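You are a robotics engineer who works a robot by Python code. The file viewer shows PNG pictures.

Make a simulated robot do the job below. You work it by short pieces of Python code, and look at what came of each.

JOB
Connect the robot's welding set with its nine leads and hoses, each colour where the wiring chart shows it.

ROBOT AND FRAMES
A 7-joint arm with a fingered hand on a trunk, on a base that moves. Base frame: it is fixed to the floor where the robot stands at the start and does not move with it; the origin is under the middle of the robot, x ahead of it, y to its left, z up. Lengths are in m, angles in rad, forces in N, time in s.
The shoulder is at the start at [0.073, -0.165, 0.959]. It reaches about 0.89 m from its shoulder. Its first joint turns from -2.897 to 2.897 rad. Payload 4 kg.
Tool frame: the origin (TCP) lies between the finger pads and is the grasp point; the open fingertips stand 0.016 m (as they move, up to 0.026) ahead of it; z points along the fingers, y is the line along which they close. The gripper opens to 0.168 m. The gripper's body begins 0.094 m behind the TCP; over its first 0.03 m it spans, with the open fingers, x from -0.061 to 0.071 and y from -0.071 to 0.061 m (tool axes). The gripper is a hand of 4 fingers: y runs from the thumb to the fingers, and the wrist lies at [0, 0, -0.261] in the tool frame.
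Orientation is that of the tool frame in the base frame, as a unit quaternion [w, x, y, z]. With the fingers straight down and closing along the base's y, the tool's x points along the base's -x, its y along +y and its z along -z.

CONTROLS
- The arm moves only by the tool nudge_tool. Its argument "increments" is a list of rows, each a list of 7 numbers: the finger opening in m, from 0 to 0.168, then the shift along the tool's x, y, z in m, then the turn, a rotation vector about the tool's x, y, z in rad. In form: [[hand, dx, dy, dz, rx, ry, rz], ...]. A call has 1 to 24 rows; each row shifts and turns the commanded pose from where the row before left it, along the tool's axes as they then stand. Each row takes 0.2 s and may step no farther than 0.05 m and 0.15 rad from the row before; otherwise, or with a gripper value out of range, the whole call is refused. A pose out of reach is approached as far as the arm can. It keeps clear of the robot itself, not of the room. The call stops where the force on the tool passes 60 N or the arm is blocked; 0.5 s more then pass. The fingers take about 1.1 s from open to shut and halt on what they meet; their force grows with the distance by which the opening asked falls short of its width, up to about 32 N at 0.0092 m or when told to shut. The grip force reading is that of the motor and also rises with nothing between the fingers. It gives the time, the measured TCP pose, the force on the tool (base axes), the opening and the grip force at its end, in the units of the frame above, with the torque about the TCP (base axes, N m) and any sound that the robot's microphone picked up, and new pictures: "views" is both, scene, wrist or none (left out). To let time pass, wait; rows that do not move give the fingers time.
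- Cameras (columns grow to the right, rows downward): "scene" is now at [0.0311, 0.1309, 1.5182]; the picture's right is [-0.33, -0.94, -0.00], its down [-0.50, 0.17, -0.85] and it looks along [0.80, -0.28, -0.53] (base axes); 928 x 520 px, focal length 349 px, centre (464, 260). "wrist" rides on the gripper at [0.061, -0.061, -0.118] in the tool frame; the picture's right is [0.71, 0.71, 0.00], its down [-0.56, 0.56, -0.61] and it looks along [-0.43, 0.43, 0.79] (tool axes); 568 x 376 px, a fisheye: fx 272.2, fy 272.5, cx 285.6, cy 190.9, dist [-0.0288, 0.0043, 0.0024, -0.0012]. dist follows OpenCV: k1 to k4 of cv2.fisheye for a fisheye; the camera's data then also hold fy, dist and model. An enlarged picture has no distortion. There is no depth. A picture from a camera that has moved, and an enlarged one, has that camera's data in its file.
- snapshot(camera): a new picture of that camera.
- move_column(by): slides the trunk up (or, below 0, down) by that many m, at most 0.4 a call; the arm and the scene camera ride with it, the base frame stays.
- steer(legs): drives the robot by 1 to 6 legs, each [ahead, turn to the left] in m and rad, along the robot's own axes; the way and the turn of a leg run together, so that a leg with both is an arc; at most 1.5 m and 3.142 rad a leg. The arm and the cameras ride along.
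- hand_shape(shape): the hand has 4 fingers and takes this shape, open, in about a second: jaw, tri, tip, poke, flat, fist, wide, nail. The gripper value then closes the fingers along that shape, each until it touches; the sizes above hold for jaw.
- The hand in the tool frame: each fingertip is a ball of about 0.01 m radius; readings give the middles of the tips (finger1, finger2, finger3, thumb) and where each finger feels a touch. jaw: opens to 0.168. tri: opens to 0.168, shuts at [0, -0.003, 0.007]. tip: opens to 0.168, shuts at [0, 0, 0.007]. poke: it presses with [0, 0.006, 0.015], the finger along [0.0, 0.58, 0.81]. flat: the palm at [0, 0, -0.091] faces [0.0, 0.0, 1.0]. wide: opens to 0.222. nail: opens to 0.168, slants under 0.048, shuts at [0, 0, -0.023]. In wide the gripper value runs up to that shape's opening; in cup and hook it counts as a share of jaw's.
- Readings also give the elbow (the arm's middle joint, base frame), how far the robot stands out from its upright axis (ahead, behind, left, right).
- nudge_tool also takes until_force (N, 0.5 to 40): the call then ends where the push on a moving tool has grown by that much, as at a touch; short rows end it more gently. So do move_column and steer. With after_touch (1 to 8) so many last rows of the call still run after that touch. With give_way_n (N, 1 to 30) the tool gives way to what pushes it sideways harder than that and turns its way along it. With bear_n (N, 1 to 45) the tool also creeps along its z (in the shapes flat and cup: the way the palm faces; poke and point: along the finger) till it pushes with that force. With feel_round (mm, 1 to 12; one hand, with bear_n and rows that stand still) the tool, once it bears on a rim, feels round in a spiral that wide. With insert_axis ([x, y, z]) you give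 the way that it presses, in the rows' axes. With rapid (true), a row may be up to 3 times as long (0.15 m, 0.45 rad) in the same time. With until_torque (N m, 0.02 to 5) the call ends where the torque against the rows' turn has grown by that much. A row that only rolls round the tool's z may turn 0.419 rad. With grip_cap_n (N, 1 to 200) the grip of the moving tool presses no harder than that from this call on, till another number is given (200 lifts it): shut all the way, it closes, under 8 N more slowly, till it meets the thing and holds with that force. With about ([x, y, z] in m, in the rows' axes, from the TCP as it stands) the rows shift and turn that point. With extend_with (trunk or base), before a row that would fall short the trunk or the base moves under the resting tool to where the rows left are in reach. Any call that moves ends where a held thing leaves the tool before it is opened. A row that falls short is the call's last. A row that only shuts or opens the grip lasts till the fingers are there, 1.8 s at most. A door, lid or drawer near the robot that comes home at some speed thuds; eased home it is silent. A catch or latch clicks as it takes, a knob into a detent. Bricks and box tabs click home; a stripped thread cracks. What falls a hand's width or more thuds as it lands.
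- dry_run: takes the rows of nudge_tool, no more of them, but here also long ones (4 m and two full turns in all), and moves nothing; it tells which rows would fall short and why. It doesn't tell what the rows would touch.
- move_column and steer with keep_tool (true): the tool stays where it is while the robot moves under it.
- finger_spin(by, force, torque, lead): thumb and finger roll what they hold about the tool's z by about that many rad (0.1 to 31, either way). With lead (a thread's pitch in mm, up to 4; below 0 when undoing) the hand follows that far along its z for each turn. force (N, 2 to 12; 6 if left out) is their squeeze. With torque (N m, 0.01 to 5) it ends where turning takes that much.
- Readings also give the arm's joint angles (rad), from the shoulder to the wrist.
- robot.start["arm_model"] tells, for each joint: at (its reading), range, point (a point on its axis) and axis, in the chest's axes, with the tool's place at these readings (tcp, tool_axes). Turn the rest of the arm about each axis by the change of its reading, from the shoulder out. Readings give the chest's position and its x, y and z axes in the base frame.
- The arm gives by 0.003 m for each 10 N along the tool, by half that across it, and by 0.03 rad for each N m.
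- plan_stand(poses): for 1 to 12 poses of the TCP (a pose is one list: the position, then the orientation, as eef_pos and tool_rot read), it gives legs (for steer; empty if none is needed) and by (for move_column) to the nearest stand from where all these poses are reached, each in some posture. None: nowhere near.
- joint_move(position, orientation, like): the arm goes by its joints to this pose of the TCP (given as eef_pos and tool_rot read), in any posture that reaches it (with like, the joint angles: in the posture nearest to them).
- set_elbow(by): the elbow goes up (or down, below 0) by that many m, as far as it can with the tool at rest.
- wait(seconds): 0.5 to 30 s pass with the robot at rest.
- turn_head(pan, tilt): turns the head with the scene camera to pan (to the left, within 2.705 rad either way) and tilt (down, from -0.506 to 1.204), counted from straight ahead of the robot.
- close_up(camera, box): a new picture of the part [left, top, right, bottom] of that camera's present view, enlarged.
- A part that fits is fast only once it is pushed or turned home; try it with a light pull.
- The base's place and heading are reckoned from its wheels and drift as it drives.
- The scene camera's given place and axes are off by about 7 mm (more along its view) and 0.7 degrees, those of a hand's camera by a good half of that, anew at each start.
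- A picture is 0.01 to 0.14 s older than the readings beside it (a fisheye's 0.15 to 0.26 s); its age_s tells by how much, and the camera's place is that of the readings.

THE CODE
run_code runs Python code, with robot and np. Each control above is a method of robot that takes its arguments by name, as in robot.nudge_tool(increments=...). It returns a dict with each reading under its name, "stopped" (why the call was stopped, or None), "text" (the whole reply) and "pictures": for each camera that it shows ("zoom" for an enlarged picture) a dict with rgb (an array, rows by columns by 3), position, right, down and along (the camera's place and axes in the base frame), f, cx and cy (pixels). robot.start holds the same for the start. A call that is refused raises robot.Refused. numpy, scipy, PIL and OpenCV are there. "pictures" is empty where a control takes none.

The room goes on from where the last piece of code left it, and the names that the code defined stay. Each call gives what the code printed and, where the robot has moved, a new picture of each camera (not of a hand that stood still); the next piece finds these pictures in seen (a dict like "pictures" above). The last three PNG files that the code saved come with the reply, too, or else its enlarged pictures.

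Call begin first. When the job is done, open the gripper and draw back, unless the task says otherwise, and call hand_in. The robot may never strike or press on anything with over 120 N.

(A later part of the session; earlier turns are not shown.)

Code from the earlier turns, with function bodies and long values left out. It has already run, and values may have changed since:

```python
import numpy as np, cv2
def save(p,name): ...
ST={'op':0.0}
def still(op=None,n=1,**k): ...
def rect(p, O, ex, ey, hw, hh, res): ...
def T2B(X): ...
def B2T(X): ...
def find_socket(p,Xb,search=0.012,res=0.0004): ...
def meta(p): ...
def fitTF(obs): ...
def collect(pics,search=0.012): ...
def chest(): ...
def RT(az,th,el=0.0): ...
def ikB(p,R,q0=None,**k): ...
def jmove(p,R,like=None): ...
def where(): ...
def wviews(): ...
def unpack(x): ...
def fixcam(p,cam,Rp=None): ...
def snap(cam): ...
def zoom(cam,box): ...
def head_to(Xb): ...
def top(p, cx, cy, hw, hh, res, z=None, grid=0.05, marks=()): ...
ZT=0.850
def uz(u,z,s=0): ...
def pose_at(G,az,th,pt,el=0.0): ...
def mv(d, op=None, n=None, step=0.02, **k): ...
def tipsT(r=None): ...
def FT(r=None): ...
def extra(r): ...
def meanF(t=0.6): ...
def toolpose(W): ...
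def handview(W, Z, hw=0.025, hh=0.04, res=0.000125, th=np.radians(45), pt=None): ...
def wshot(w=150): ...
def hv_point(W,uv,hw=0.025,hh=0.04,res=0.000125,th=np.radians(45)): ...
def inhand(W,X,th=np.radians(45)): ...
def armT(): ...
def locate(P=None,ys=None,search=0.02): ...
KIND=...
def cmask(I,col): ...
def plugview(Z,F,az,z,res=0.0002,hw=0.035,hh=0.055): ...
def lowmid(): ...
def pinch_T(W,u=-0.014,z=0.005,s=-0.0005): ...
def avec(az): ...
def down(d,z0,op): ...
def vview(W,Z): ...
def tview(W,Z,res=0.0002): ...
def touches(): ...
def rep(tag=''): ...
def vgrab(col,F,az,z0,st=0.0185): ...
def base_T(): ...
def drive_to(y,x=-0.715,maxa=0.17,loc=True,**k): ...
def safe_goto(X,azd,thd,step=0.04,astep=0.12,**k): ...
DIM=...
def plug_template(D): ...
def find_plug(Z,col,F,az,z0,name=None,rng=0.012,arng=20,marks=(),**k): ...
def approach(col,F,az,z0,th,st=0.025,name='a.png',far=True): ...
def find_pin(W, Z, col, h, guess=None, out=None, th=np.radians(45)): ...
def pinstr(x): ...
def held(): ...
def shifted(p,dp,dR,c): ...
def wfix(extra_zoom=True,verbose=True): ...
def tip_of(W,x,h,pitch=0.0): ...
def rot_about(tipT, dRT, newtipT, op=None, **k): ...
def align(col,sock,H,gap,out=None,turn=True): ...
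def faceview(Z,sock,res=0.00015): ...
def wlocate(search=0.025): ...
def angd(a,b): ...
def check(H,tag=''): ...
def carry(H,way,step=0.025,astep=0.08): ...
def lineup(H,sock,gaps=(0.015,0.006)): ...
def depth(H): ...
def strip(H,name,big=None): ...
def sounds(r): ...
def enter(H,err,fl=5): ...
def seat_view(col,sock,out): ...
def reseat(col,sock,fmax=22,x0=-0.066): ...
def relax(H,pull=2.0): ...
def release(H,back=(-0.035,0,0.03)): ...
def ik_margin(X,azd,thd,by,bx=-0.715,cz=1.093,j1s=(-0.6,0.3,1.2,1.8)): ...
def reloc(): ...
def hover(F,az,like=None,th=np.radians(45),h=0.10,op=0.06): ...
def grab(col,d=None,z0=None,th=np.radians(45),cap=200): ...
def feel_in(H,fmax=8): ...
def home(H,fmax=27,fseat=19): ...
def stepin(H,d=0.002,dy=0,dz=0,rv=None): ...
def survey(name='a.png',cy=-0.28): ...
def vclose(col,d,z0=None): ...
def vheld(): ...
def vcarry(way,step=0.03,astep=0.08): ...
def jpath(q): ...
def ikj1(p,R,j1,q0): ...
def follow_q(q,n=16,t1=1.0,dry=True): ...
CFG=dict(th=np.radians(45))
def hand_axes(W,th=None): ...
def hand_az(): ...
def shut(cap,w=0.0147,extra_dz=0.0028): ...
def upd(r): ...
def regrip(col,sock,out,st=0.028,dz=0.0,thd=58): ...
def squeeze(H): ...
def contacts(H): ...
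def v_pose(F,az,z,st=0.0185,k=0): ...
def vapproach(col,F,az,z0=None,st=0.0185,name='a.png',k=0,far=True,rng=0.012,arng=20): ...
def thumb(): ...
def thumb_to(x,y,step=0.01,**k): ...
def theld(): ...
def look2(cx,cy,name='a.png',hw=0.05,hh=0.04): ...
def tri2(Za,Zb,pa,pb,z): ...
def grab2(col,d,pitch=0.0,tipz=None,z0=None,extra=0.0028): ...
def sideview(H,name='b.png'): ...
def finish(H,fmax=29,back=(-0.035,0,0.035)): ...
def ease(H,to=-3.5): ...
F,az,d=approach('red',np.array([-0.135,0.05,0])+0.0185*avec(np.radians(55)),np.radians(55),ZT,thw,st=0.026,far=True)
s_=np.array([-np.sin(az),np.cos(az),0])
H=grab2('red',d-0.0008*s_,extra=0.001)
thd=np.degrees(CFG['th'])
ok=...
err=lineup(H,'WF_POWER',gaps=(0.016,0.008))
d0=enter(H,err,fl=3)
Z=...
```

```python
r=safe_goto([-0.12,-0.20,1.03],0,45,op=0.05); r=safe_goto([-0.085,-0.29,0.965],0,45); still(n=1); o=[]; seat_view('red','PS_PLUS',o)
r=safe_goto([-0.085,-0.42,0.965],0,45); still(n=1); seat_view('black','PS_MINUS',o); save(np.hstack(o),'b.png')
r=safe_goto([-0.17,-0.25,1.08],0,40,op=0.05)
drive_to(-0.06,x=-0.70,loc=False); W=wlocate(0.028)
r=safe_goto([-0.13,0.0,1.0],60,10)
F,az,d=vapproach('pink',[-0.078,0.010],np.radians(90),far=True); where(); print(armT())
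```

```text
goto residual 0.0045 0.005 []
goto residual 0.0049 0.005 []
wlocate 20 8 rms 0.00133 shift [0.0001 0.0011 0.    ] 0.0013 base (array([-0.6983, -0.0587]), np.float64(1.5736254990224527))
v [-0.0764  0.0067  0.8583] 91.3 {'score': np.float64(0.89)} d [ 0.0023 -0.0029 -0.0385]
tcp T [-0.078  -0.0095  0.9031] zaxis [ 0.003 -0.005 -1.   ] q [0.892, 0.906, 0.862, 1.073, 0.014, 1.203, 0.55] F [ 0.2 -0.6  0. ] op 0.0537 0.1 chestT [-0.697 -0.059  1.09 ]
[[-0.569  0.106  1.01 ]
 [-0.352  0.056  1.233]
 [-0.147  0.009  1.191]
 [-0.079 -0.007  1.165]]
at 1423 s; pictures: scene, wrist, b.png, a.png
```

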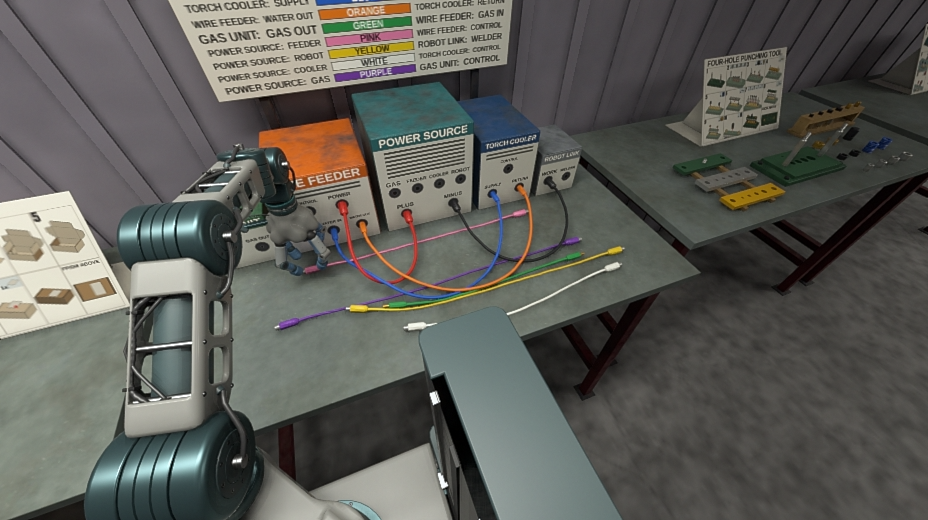

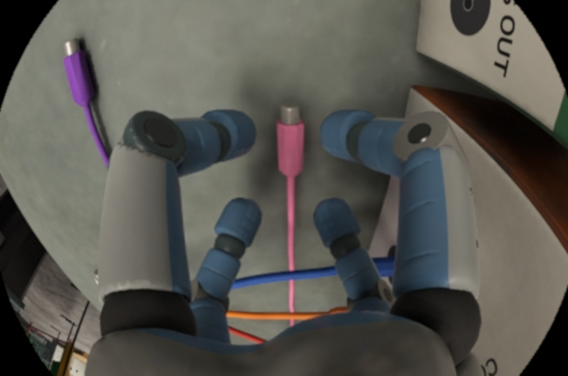

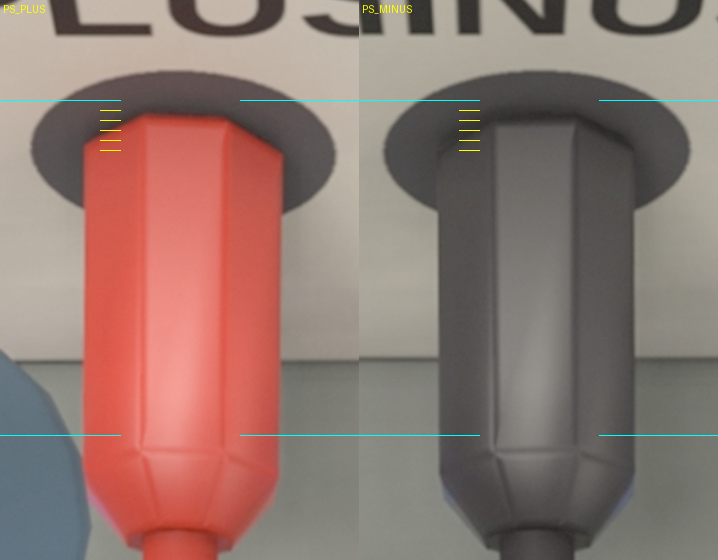

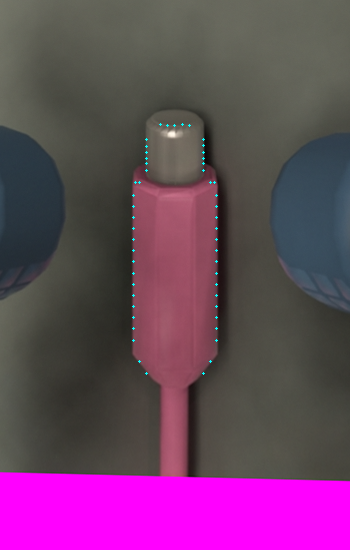

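```python
d=d+0.002*avec(az); vclose('pink',d)
if vheld():
    mv([0,0,0.015],n=2)
    for X in ([-0.085,0.10,0.885],[-0.10,0.20,0.89],[-0.12,0.29,0.90]):
        r=safe_goto(X,90,0,step=0.02); rep(str(X)); print(FT().round(1))
        if r is None or not vheld(): break
where(); P=head_to(T2B([-0.15,-0.1,0.85])); save(top(P,-0.2,-0.1,0.5,0.24,0.001),'a.png')
```

```text
tips [0.0117 0.0124 0.0119 0.0122]
vshut op 0.0268 gf 32.0 r/z [(15.7, 4.0), (21.0, 4.9), (17.8, 4.0), (15.7, 3.7)] usz [(12.2, -8.2, 3.5), (-14.5, -8.3, 5.4), (-12.4, 8.1, 4.6), (11.2, 8.3, 2.7)] []
[-0.085, 0.1, 0.885] op 0.0262 gf 32.6 r/z [(15.7, 4.0), (20.0, 4.6), (17.8, 4.0), (15.7, 3.7)] usz [(11.7, -8.4, 3.7), (-14.4, -8.5, 4.7), (-11.8, 8.1, 5.2), (10.2, 7.6, 3.3)] []
[-0.2  0.6  0.3]
[-0.1, 0.2, 0.89] op 0.0261 gf 32.6 r/z [(15.7, 4.0), (20.0, 4.6), (17.8, 4.0), (15.7, 3.7)] usz [(11.5, -8.6, 4.3), (-13.6, -8.8, 5.1), (-12.7, 7.7, 4.2), (10.6, 7.8, 3.0)] []
[-0.1  0.2 -0.6]
[-0.12, 0.29, 0.9] op 0.0256 gf 31.5 r/z [(15.7, 4.0), (20.0, 4.6), (17.8, 4.0), (16.6, 3.3)] usz [(11.5, -7.9, 4.5), (-14.8, -8.9, 4.1), (-12.2, 8.1, 4.7), (11.5, 8.8, 3.8)] []
[ 0.4 -0.7 -0.1]
tcp T [-0.1215  0.2904  0.901 ] zaxis [-0.002  0.004 -1.   ] q [0.611, 0.656, 0.883, 1.038, -0.009, 1.22, 1.103] F [ 0.4 -0.7 -0.1] op 0.0256 31.5 chestT [-0.697 -0.058  1.09 ]
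at 1436 s; pictures: scene, wrist, a.png
```

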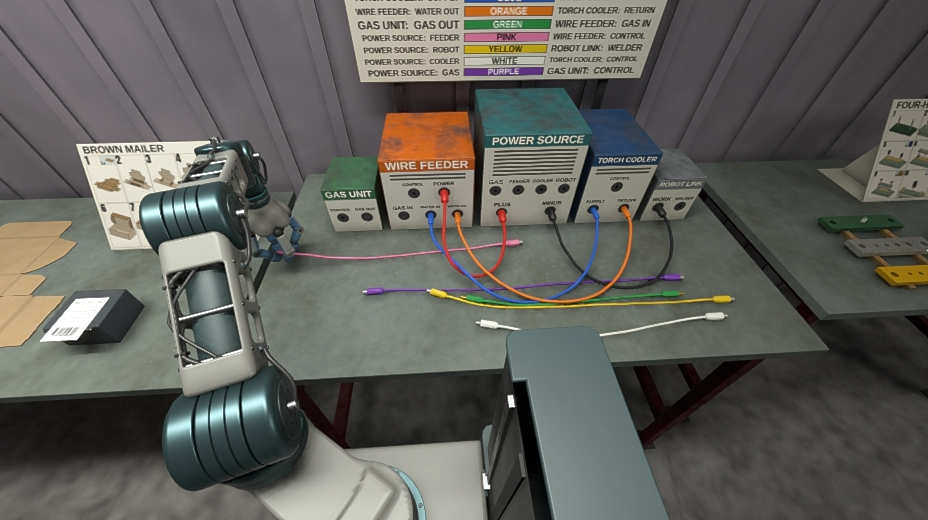

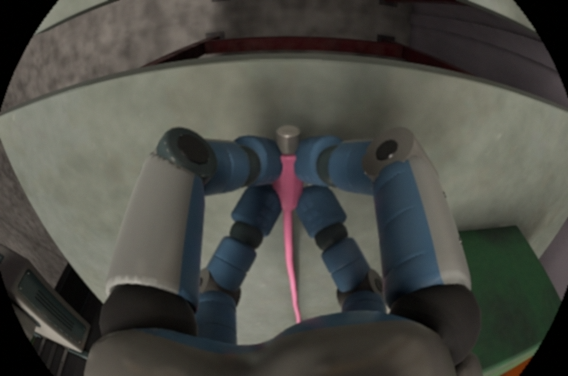

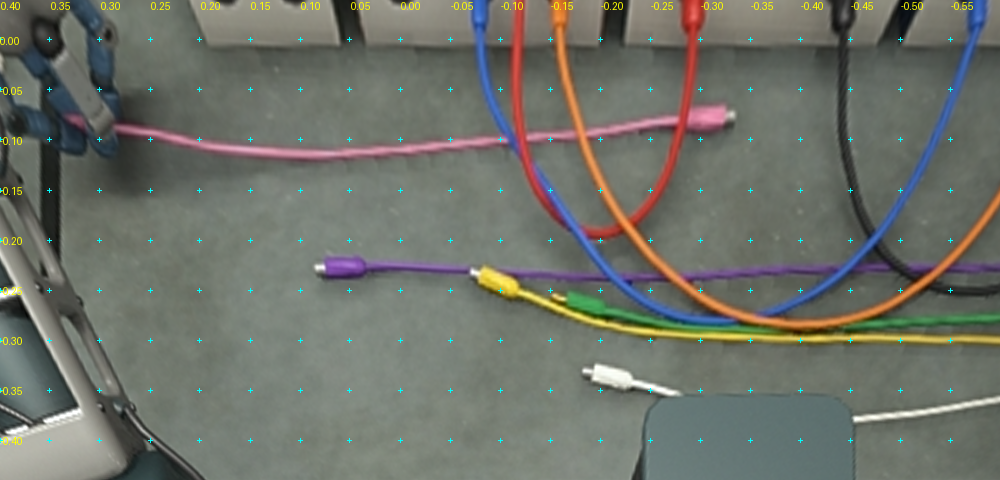

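```python
for X,a_,t_ in (([-0.17,0.32,1.0],95,20),([-0.25,0.34,1.10],105,35),([-0.32,0.35,1.19],115,48)):
    r=safe_goto(X,a_,t_,step=0.025); rep(str(X)); print(FT().round(1))
    if r is None or not vheld(): break
where(); P=snap('scene'); save(top(P,-0.2,-0.0,0.4,0.24,0.0008),'a.png')
```

```text
[-0.17, 0.32, 1.0] op 0.0255 gf 32.0 r/z [(15.1, 4.1), (18.1, 4.3), (15.7, 2.0), (16.6, 3.3)] usz [(11.9, -7.2, 8.2), (-13.1, -8.0, 5.5), (-11.7, 7.8, 6.1), (11.9, 8.3, 6.2)] []
[ 0.2 -0.4 -0.4]
[-0.25, 0.34, 1.1] op 0.0256 gf 31.7 r/z [(15.1, 4.1), (18.2, 2.4), (15.7, 2.0), (16.6, 3.3)] usz [(11.2, -6.3, 8.6), (-12.3, -6.9, 5.0), (-11.3, 7.4, 6.0), (12.2, 7.8, 7.1)] []
[ 0.6 -0.2  0.1]
DRY would fall short: row 2, 3 (row 2: joint 5 at its end (1 is at the shoulder); short by 0.031 m and 0.07 rad; no clear posture reaches the last pose from here; it does with the tool turned by [0.209, -0.052, -0.14] rad about the base axes; with extend_with the robot looks for a place from which the rows are in reach)
[-0.32, 0.35, 1.19] op 0.0256 gf 31.7 r/z [(15.1, 4.1), (18.2, 2.4), (15.7, 2.0), (16.6, 3.3)] usz [(11.2, -6.3, 8.6), (-12.3, -6.9, 5.0), (-11.3, 7.4, 6.0), (12.2, 7.8, 7.1)] []
[ 0.6 -0.2  0.1]
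tcp T [-0.249   0.3378  1.1012] zaxis [-0.155  0.559 -0.814] q [1.091, 0.367, 0.372, 1.391, -1.447, 0.955, 2.023] F [ 0.6 -0.2  0.1] op 0.0256 31.7 chestT [-0.697 -0.059  1.09 ]
at 1440 s; pictures: scene, wrist, a.png
```

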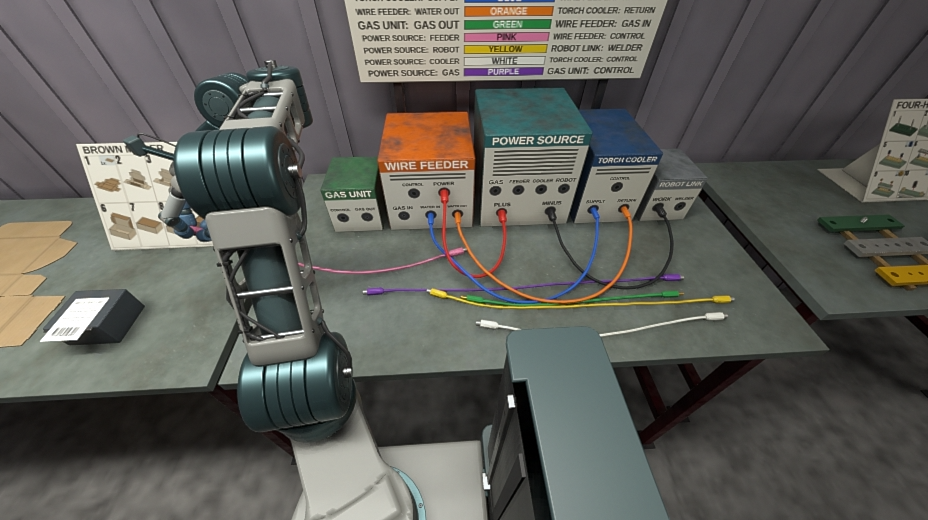

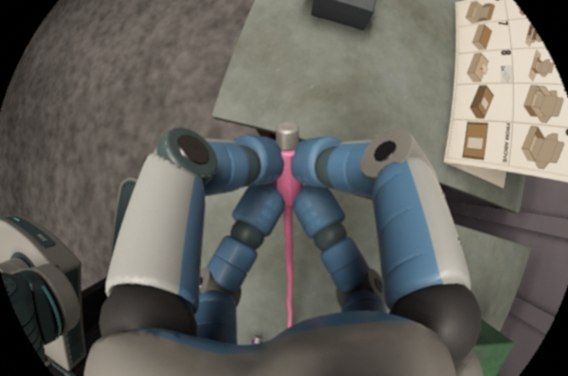

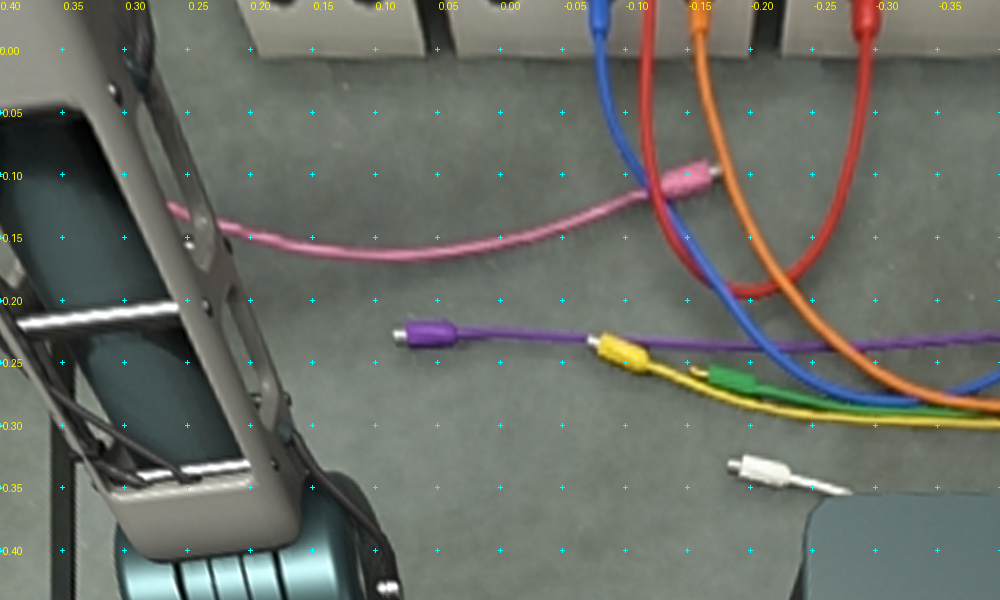

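```python
for X,a_,t_ in (([-0.26,0.42,1.12],102,35),([-0.27,0.49,1.14],102,35)):
    r=safe_goto(X,a_,t_,step=0.02); rep(str(X)); print(FT().round(1))
    if r is None or not vheld(): break
where(); P=snap('scene'); save(top(P,-0.2,0.05,0.4,0.24,0.0008),'a.png')
```

```text
goto residual 0.0049 0.006 []
[-0.26, 0.42, 1.12] op 0.0264 gf 32.0 r/z [(15.1, 4.1), (18.2, 2.4), (15.7, 2.0), (16.6, 3.3)] usz [(11.3, -6.9, 7.8), (-12.9, -6.4, 4.6), (-11.2, 7.1, 6.4), (12.4, 7.8, 8.1)] []
[ 0.5 -0.2  0.3]
DRY would fall short: row 2 (row 2: joint 5 at its end (1 is at the shoulder); short by 0.024 m and 0.0 rad; another posture of the arm reaches the last pose; with extend_with the robot looks for a place from which the rows are in reach)
[-0.27, 0.49, 1.14] op 0.0264 gf 32.0 r/z [(15.1, 4.1), (18.2, 2.4), (15.7, 2.0), (16.6, 3.3)] usz [(11.3, -6.9, 7.8), (-12.9, -6.4, 4.6), (-11.2, 7.1, 6.4), (12.4, 7.8, 8.1)] []
[ 0.5 -0.2  0.3]
tcp T [-0.2634  0.4235  1.1199] zaxis [-0.119  0.561 -0.819] q [1.15, 0.033, 0.405, 1.243, -1.285, 0.942, 2.232] F [ 0.5 -0.2  0.3] op 0.0264 32.0 chestT [-0.698 -0.058  1.09 ]
at 1442 s; pictures: scene, wrist, a.png
```

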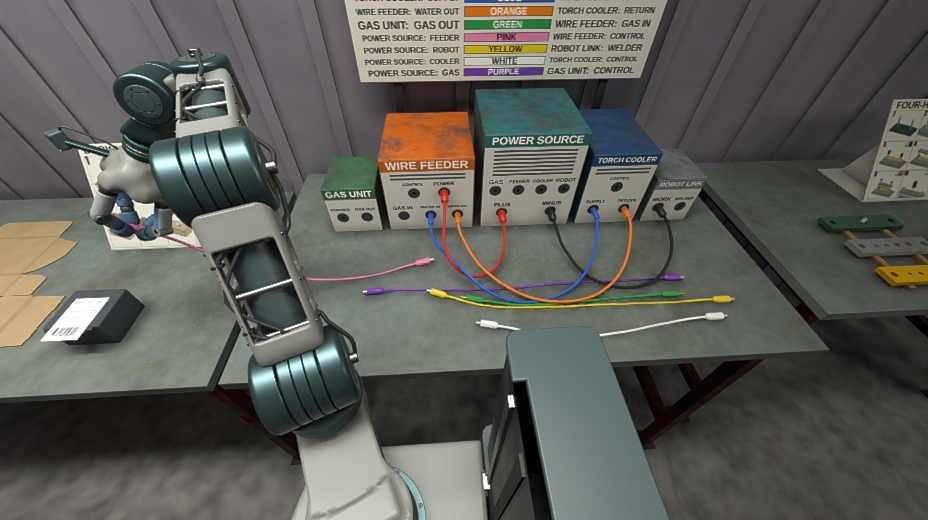

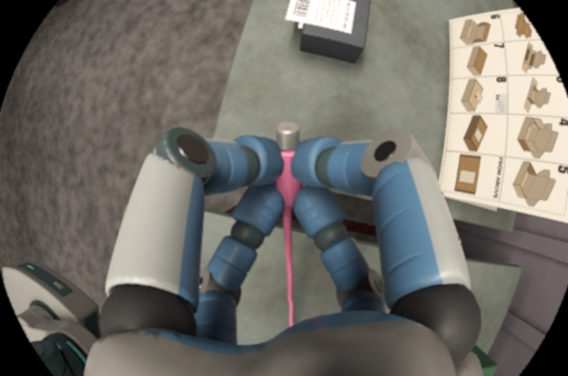

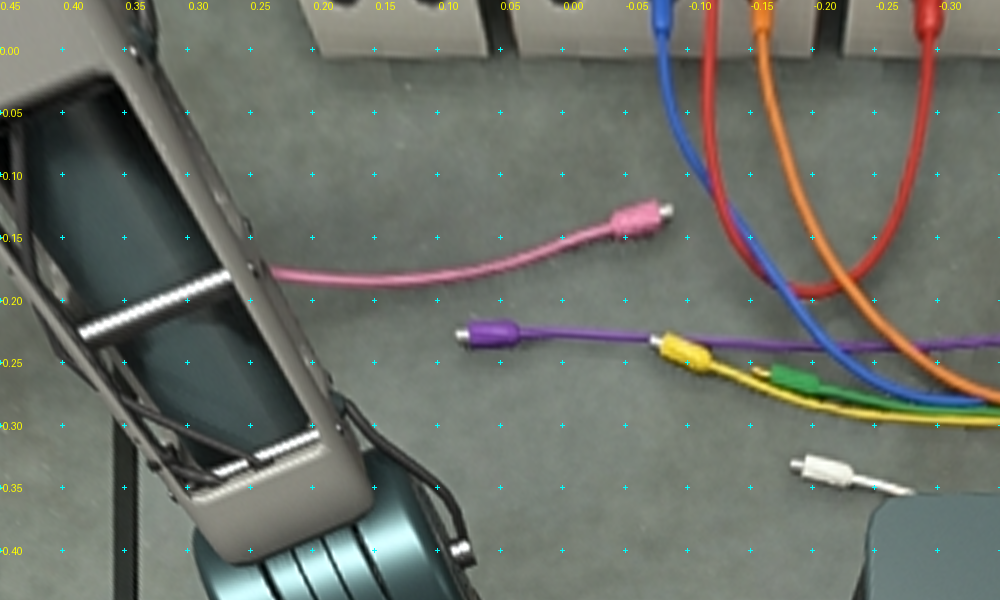

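```python
for X,a_,t_ in (([-0.26,0.445,1.145],100,25),([-0.18,0.37,1.04],100,18),([-0.24,0.32,0.95],135,5),([-0.37,0.265,0.885],172,0)):
    r=safe_goto(X,a_,t_,step=0.025); rep(str(X))
    if r is None or not vheld(): break
if r is not None and vheld():
    r=mv([0,0,-0.024],n=12,until_force=2); print((tipsT()[:,2]-ZT).round(4)); still(0.042,2); mv([0,0,0.08],n=3)
    r=safe_goto([-0.30,0.25,1.02],110,5,op=0.06); r=safe_goto([-0.22,0.25,1.08],50,20)
where(); P=snap('scene'); save(top(P,-0.2,0.05,0.4,0.26,0.0008),'a.png')
```

```text
DRY would fall short: row 1, 2 (row 1: joint 5 at its end (1 is at the shoulder); short by 0.005 m and 0.035 rad; another posture of the arm reaches the last pose; with extend_with the robot looks for a place from which the rows are in reach)
[-0.26, 0.445, 1.145] op 0.0264 gf 32.0 r/z [(15.1, 4.1), (18.2, 2.4), (15.7, 2.0), (16.6, 3.3)] usz [(11.3, -6.9, 7.8), (-12.9, -6.4, 4.6), (-11.2, 7.1, 6.4), (12.4, 7.8, 8.1)] []
tcp T [-0.2634  0.4235  1.1199] zaxis [-0.119  0.561 -0.819] q [1.15, 0.033, 0.405, 1.243, -1.285, 0.942, 2.232] F [ 0.5 -0.2  0.3] op 0.0264 32.0 chestT [-0.698 -0.058  1.09 ]
at 1442 s; pictures: scene, wrist, a.png
```

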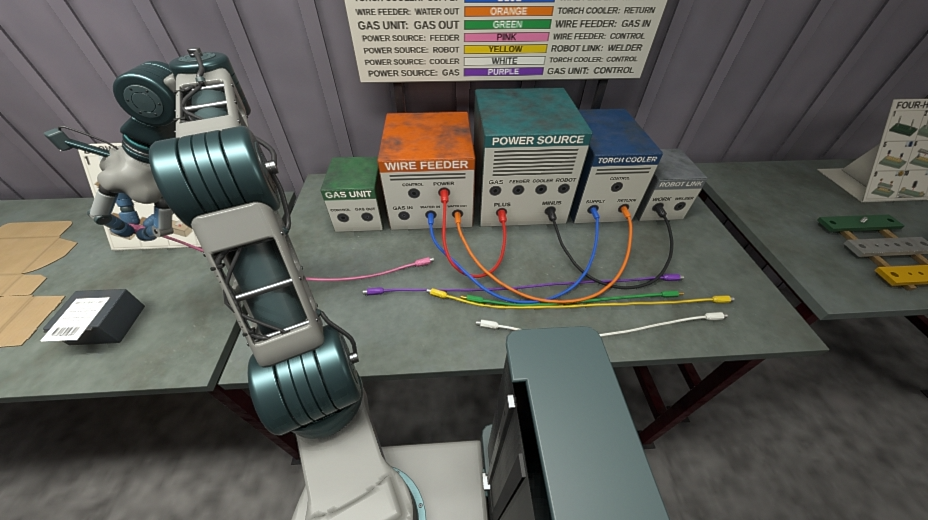

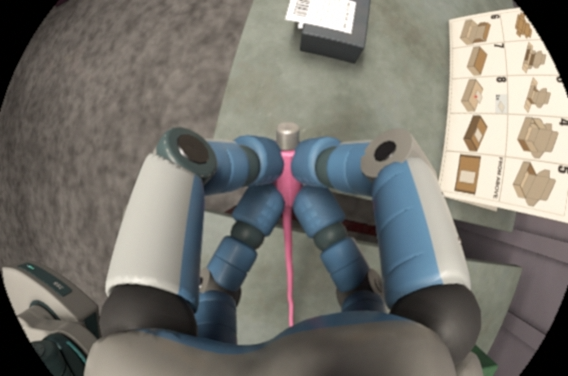

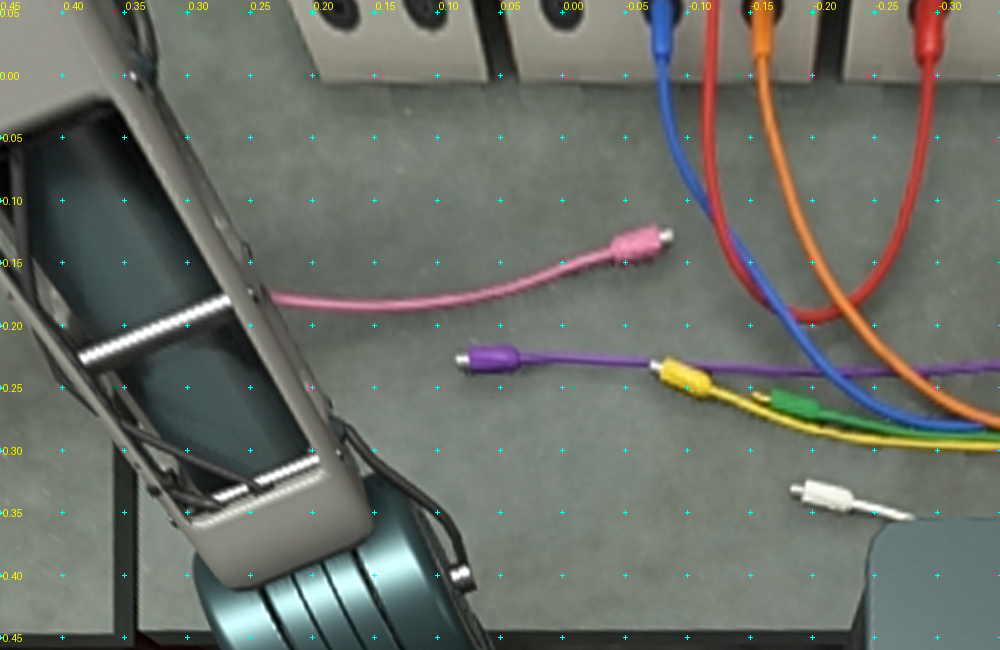

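```python
r=upd(robot.steer(legs=[[0.045,0]])); rep(); print(base_T())
for X,a_,t_ in (([-0.18,0.37,1.04],100,22),([-0.24,0.32,0.95],135,5),([-0.37,0.265,0.885],172,0)):
    r=safe_goto(X,a_,t_,step=0.025); rep(str(X))
    if r is None or not vheld(): break
if r is not None and vheld():
    r=mv([0,0,-0.024],n=12,until_force=2); print((tipsT()[:,2]-ZT).round(4)); still(0.042,2); mv([0,0,0.08],n=3)
    r=safe_goto([-0.30,0.25,1.02],110,5,op=0.06); r=safe_goto([-0.22,0.25,1.08],50,20)
where(); P=snap('scene'); save(top(P,-0.2,0.05,0.4,0.26,0.0008),'a.png')
for by in (-0.01,0.05,0.12,0.2): print(by,ik_margin([-0.14,-0.02,0.875],-72,38,by,bx=-0.70),ik_margin([-0.03,-0.321,0.995],0,40,by,bx=-0.70))
```

```text
op 0.0264 gf 32.3 r/z [(15.1, 4.1), (18.2, 2.4), (15.7, 2.0), (16.6, 3.3)] usz [(11.4, -7.0, 7.9), (-13.0, -7.5, 5.4), (-10.9, 7.2, 6.2), (12.1, 7.4, 7.6)] []
(array([-0.6981, -0.0137]), np.float64(1.5728193743883827))
[-0.18, 0.37, 1.04] op 0.0255 gf 32.4 r/z [(15.1, 4.1), (18.2, 2.4), (15.7, 2.0), (16.6, 3.3)] usz [(12.7, -6.1, 9.4), (-12.8, -7.0, 5.7), (-11.3, 6.8, 6.2), (11.7, 7.9, 7.4)] []
[-0.24, 0.32, 0.95] op 0.0257 gf 31.5 r/z [(15.1, 4.1), (17.1, 3.0), (15.7, 2.0), (16.6, 3.3)] usz [(11.6, -7.2, 9.3), (-10.7, -7.6, 4.5), (-10.5, 7.0, 5.8), (11.7, 7.8, 7.6)] []
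[-0.37, 0.265, 0.885] op 0.0257 gf 31.7 r/z [(15.1, 4.1), (15.6, 2.5), (15.7, 2.0), (16.6, 3.3)] usz [(11.4, -6.7, 8.0), (-12.9, -6.6, 8.1), (-11.5, 5.4, 6.9), (13.0, 7.6, 9.4)] []
[0.0168 0.0184 0.0189 0.0176]
tcp T [-0.2199  0.2502  1.0812] zaxis [ 0.223  0.264 -0.938] q [1.114, 0.368, -0.147, 1.943, -0.499, 1.033, 2.042] F [ 0.3 -0.4  0.1] op 0.0596 0.1 chestT [-0.698 -0.014  1.087]
-0.01 (array([0.14, 1.49, 1.06, 1.06, 0.76, 0.58, 2.98]), np.float64(0.02)) (array([ 1.77,  0.68,  0.78,  1.14, -0.65,  0.62,  2.03]), np.float64(0.81))
0.05 (array([0.2 , 1.56, 1.06, 1.06, 0.68, 0.54, 2.92]), np.float64(0.08)) (array([ 1.91,  0.59,  1.02,  0.71, -0.8 ,  0.77,  2.18]), np.float64(0.66))
0.12 (array([0.3 , 1.61, 1.08, 1.01, 0.6 , 0.52, 2.83]), np.float64(0.17)) None
0.2 (array([0.47, 1.59, 1.11, 0.94, 0.51, 0.52, 2.73]), np.float64(0.27)) None
at 1458 s; pictures: scene, wrist, a.png
```

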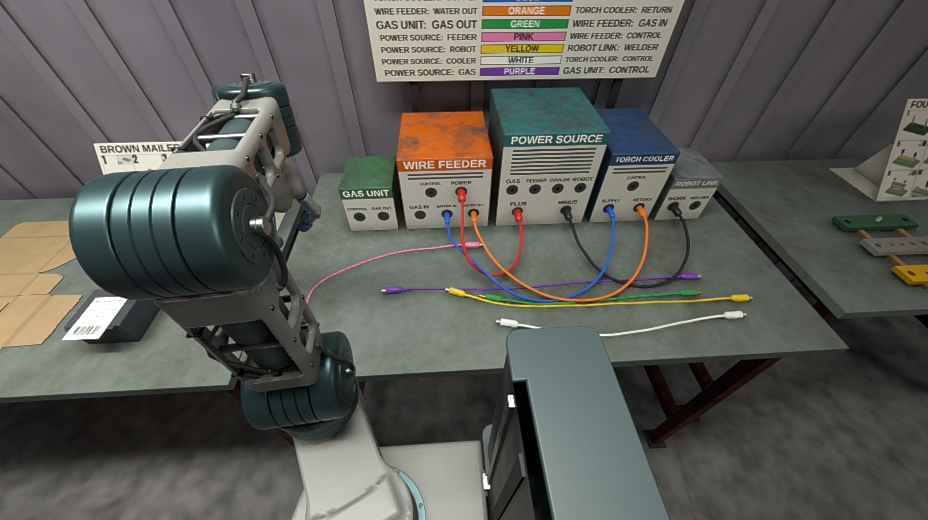

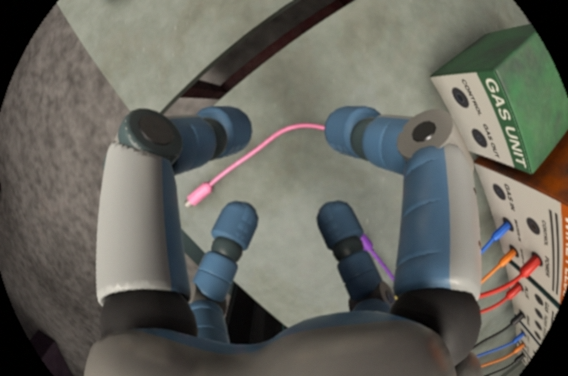

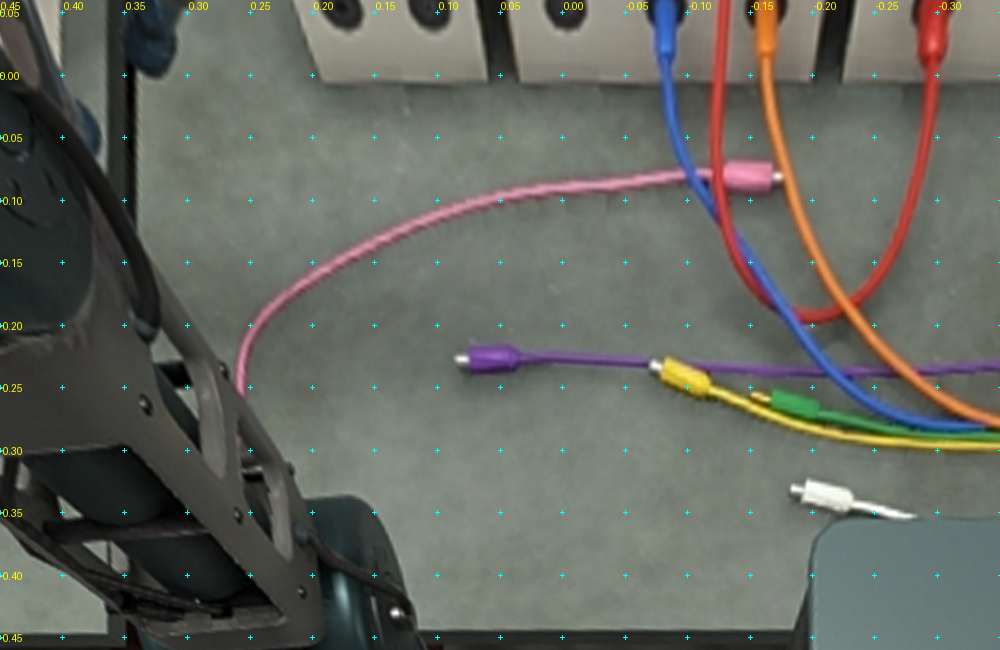

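```python
r=safe_goto([-0.24,0.0,1.09],0,35,op=0.05); where()
drive_to(-0.60,x=-0.70,loc=False); W=wlocate(0.028); where()
P=head_to(T2B([-0.2,-0.75,0.85])); save(top(P,-0.22,-0.62,0.36,0.24,0.0008),'a.png')
```

```text
tcp T [-0.2377  0.0007  1.0884] zaxis [ 0.574  0.002 -0.819] q [1.496, 0.696, -0.641, 2.4, -0.499, 0.799, 2.201] F [0.6 0.5 0.3] op 0.0506 0.1 chestT [-0.698 -0.014  1.087]
wlocate 12 7 rms 0.00072 shift [-0.0037 -0.0035  0.    ] 0.0027 base (array([-0.6947, -0.5969]), np.float64(1.5824917172413284))
tcp T [-0.2351 -0.5775  1.0888] zaxis [ 0.573  0.007 -0.819] q [1.508, 0.663, -0.646, 2.407, -0.482, 0.798, 2.204] F [-0.2  0.2  0.8] op 0.0506 0.0 chestT [-0.695 -0.597  1.088]
at 1465 s; pictures: scene, wrist, a.png
```

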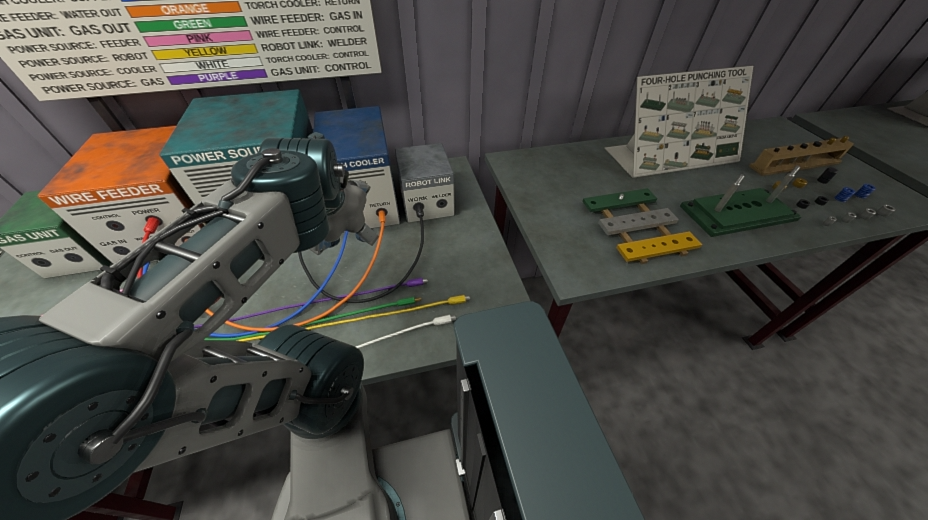

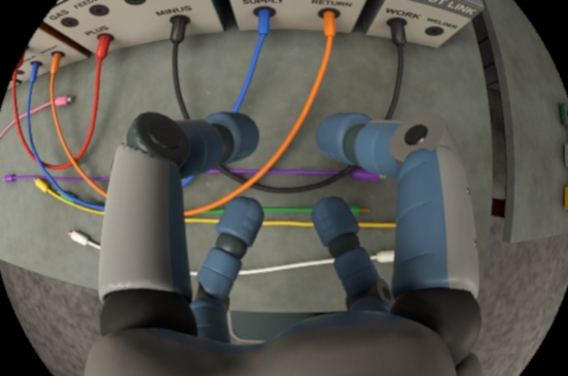

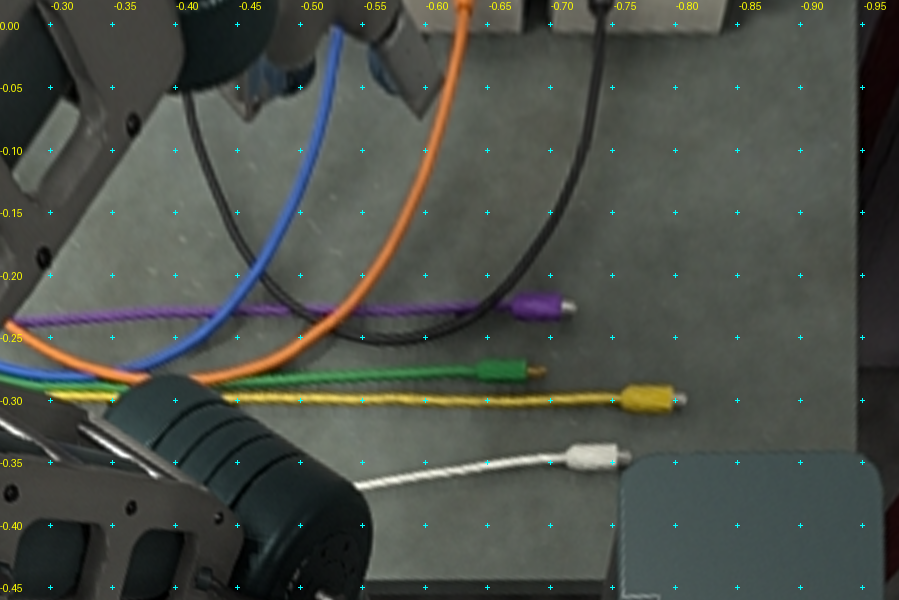

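```python
s='''
def jto(X,azd,thd,op=None):
    b=base_T()[0]; m=ik_margin(X,azd,thd,b[1],bx=b[0]); print('ik',m)
    p=T2B(X); R=RT(np.radians(azd),np.radians(thd))
    if op is not None: still(op,1)
    r=jmove(p,R,m[0]); still(n=1); return r
def vmove(col,F,az,X,daz,k=0,lift=0.025,via=(),open_=None):
    # upright grasp, carry the middle of the plug to X (x,y), turned by daz degrees
    F,az,d=vapproach(col,F,az,k=k,far=True); vclose(col,d)
    if not vheld(): print('NOT HELD'); return None
    a0=np.degrees(az)+90*k; mv([0,0,lift],n=2); z=ST['p'][2]; way=list(via)+[(X[0],X[1],daz)]
    for x,y,da in way:
        r=safe_goto([x,y,z],a0+da,0,step=0.025,astep=0.1)
        if r is None or not vheld(): rep('PROBLEM'); return None
    mv([0,0,-lift+0.008],n=2); r=mv([0,0,-0.008],n=6,until_force=2); still(open_ or DIM[KIND[col]]['w']*1.42+0.016,2); mv([0,0,0.05],n=2)
    az2=az+np.radians(daz); return np.array([X[0],X[1],0])+0.0185*avec(az2),az2
'''
open('h38.py','w').write(s); exec(s)
r=jto([-0.28,-0.74,1.02],0,10); where()
res=vmove('yellow',[-0.298,-0.797],np.radians(-90),(-0.205,-0.83),55,k=1); print(res)
if res:
    F,az=res; r=safe_goto([F[0]-0.03,F[1]+0.02,0.97],-35,36,op=0.06); still(n=1)
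    F,az,d=approach('yellow',F,az,ZT,np.radians(36),st=0.028,far=True); where()
```

```text
ik (array([ 1.3 ,  1.2 ,  0.05,  1.92, -0.29,  1.05,  1.68]), np.float64(0.64))
tcp T [-0.2807 -0.7397  1.0211] zaxis [ 0.178 -0.004 -0.984] q [1.358, 1.152, 0.014, 1.939, -0.293, 1.059, 1.696] F [0.1 0.2 0.1] op 0.0506 0.0 chestT [-0.694 -0.596  1.087]
v [-0.3005 -0.7975  0.8583] -90.4 {'score': np.float64(0.82)} d [-0.0019  0.0008 -0.0368]
tips [0.0114 0.0107 0.0109 0.0109]
vshut op 0.0266 gf 22.2 r/z [(15.8, 4.0), (16.0, 3.6), (19.7, 5.3), (17.9, 5.2)] usz [(8.1, -11.4, 4.3), (-8.8, -11.2, 4.4), (-7.7, 11.2, 4.9), (8.6, 10.7, 5.1)] []
(array([-0.1899, -0.8407,  0.    ]), np.float64(-0.6170958580095169))
far [-0.1855 -0.8526  0.8583] -50.4 {'score': np.float64(1.03)}
near [-0.185  -0.8516  0.8583] -50.4 {'score': np.float64(1.02)} d [-0.     -0.0004 -0.0293]
tcp T [-0.197  -0.8372  0.9022] zaxis [ 0.376 -0.458 -0.806] q [1.171, 1.182, 0.435, 2.025, 0.068, 0.054, 2.445] F [-0.1 -0.1  0.3] op 0.045 0.0 chestT [-0.694 -0.596  1.087]
at 1491 s; pictures: scene, wrist, a.png
```

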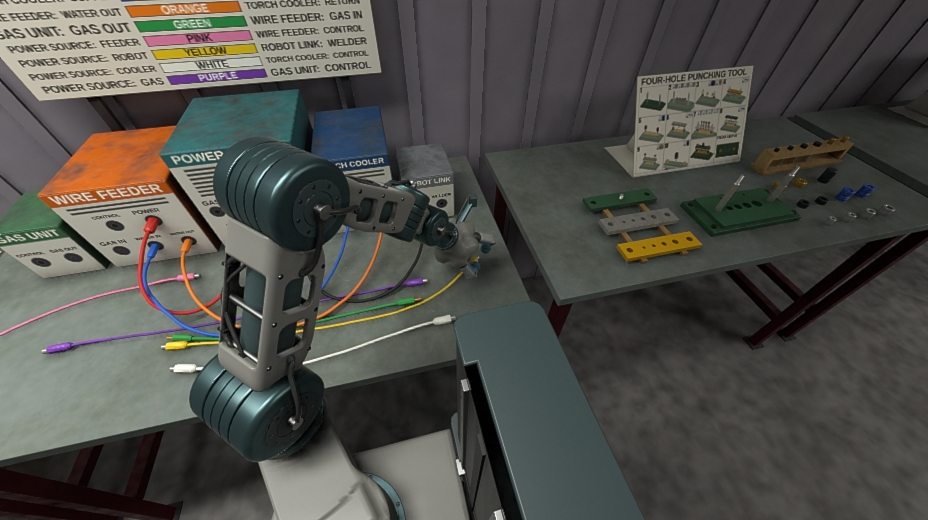

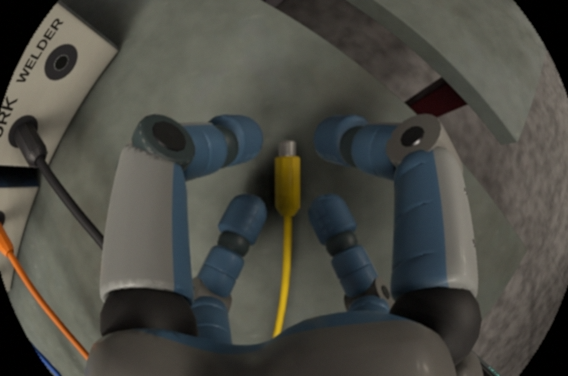

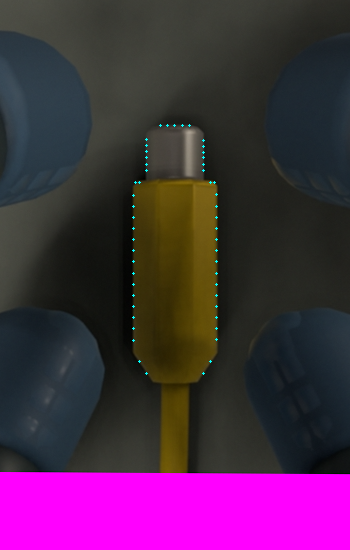

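```python
H=grab2('yellow',d,extra=0.0028)
mv([0,0,0.025],n=2); ok=check(H,'lift'); W,Z=wshot(); strip(H,'a.png',Z)
```

```text
down [0.0114 0.0127]
shut op 0.0319 gf 32.6 r/z [(3.4, -5.3), (20.0, 4.3), (20.5, 3.4), (12.2, -0.9)] usz [None, (-14.7, -8.8, 3.9), (-14.0, 9.5, 3.3), None] []
tips h 0.0125 h -0.0138 a 32.9 s -0.2 yaw 0.0 sc 0.991 0.44 F [0.3 0.1 0.3]
lift op 0.0319 gf 32.4 r/z [(3.4, -5.3), (20.0, 4.3), (20.5, 3.4), (12.2, -0.9)] usz [None, (-13.2, -8.7, 4.5), (-13.4, 8.1, 4.4), None] []
      a 32.8 s -0.3 yaw 0.0 sc 1.000 0.31
at 1510 s; pictures: scene, wrist, a.png
```

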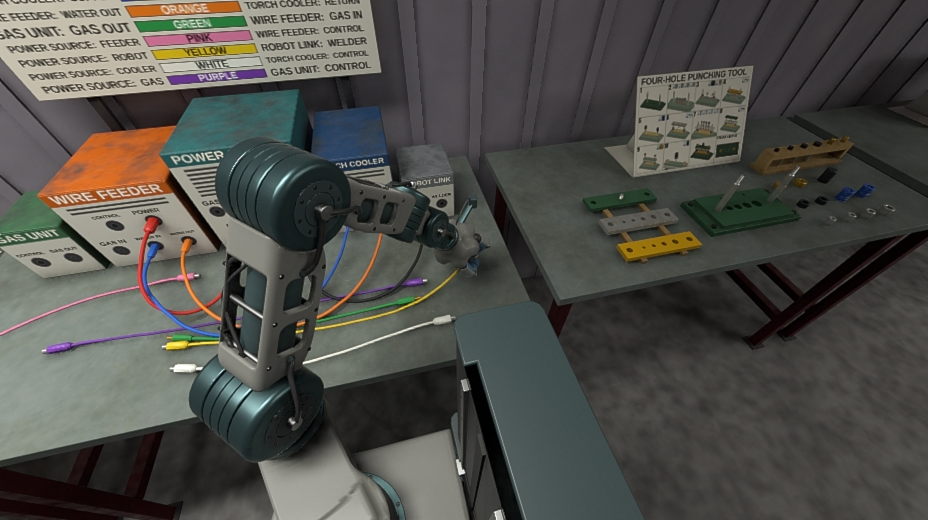

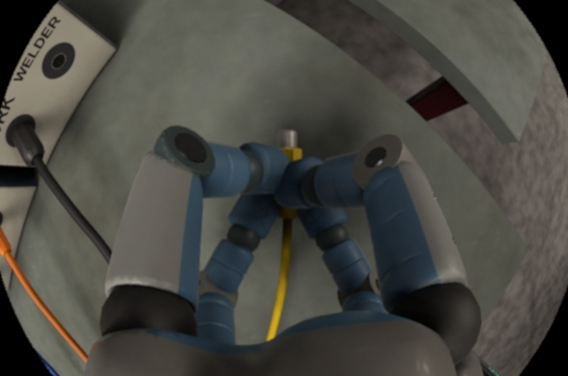

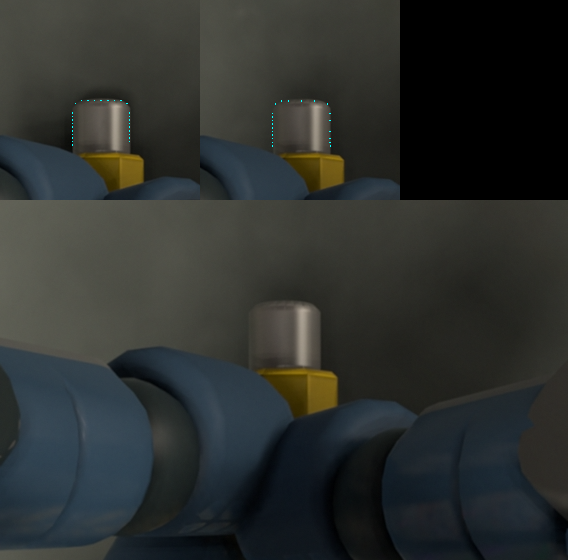

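```python
thd=np.degrees(CFG['th'])
ok=carry(H,[([-0.14,-0.825,0.925],-22,thd),([-0.085,-0.805,0.922],0,thd)])
if ok:
    err=lineup(H,'RL_WELDER',gaps=(0.018,0.009)); d0=enter(H,err,fl=2.5); rep(); contacts(H)
W,Z=wshot(120); save(Z['rgb'],'a.png'); strip(H,'b.png')
```

```text
[-0.14, -0.825, 0.925] op 0.0319 gf 32.0 r/z [(1.8, -5.5), (20.0, 4.3), (20.5, 3.4), (12.2, -0.9)] usz [None, (-14.2, -9.0, 3.7), (-15.1, 8.3, 3.9), None] []
      a 32.1 s 1.5 yaw 0.6 sc 0.994 0.21
[-0.085, -0.805, 0.922] op 0.0319 gf 32.1 r/z [(1.8, -5.5), (20.0, 4.3), (20.5, 3.4), (12.2, -0.9)] usz [None, (-13.9, -8.8, 3.9), (-13.9, 7.8, 4.1), None] []
      a 26.1 s -3.2 yaw -3.9 sc 1.024 0.23
wfix ['RL_WELDER'] dp [-1.3 -1.1 -0.6] dr [-2.2  4.1 -1.4] res 0.23
 pin a 21.9 s -6.4 yaw -2.7 sc 0.409 sc 0.71 tip-sock mm [-65.1  -7.    3.7] axis [ 0.999 -0.048 -0.005] seen
wfix ['RL_WELDER'] dp [-0.8 -1.7 -0.1] dr [-3.4  2.4 -0.9] res 0.58
 pin a 22.1 s -5.2 yaw -7.2 sc 0.654 sc 0.44 tip-sock mm [-17.9   0.5  -0.5] axis [ 0.997 -0.08   0.007] seen
wfix ['RL_WELDER'] dp [-0.4 -1.4 -0.1] dr [-3.1  1.5 -0.6] res 0.63
 pin a 22.0 s -4.8 yaw -1.9 sc 0.659 sc 0.39 tip-sock mm [-10.6  -0.7   0.4] axis [ 0.996  0.09  -0.004] seen
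enter [-10.6  -0.7   0. ] [-0.9 -0.2  0.2] []
 op 0.0319 gf 32.3 r/z [(1.8, -5.5), (20.0, 4.3), (20.5, 3.4), (12.2, -0.9)] usz [None, (-14.1, -8.6, 4.1), (-13.7, 7.8, 4.6), None] []
   contact [-39.3  -4.2   2.8]
   contact [-40.8  12.1   2.7]
at 1528 s; pictures: scene, wrist, a.png, b.png
```

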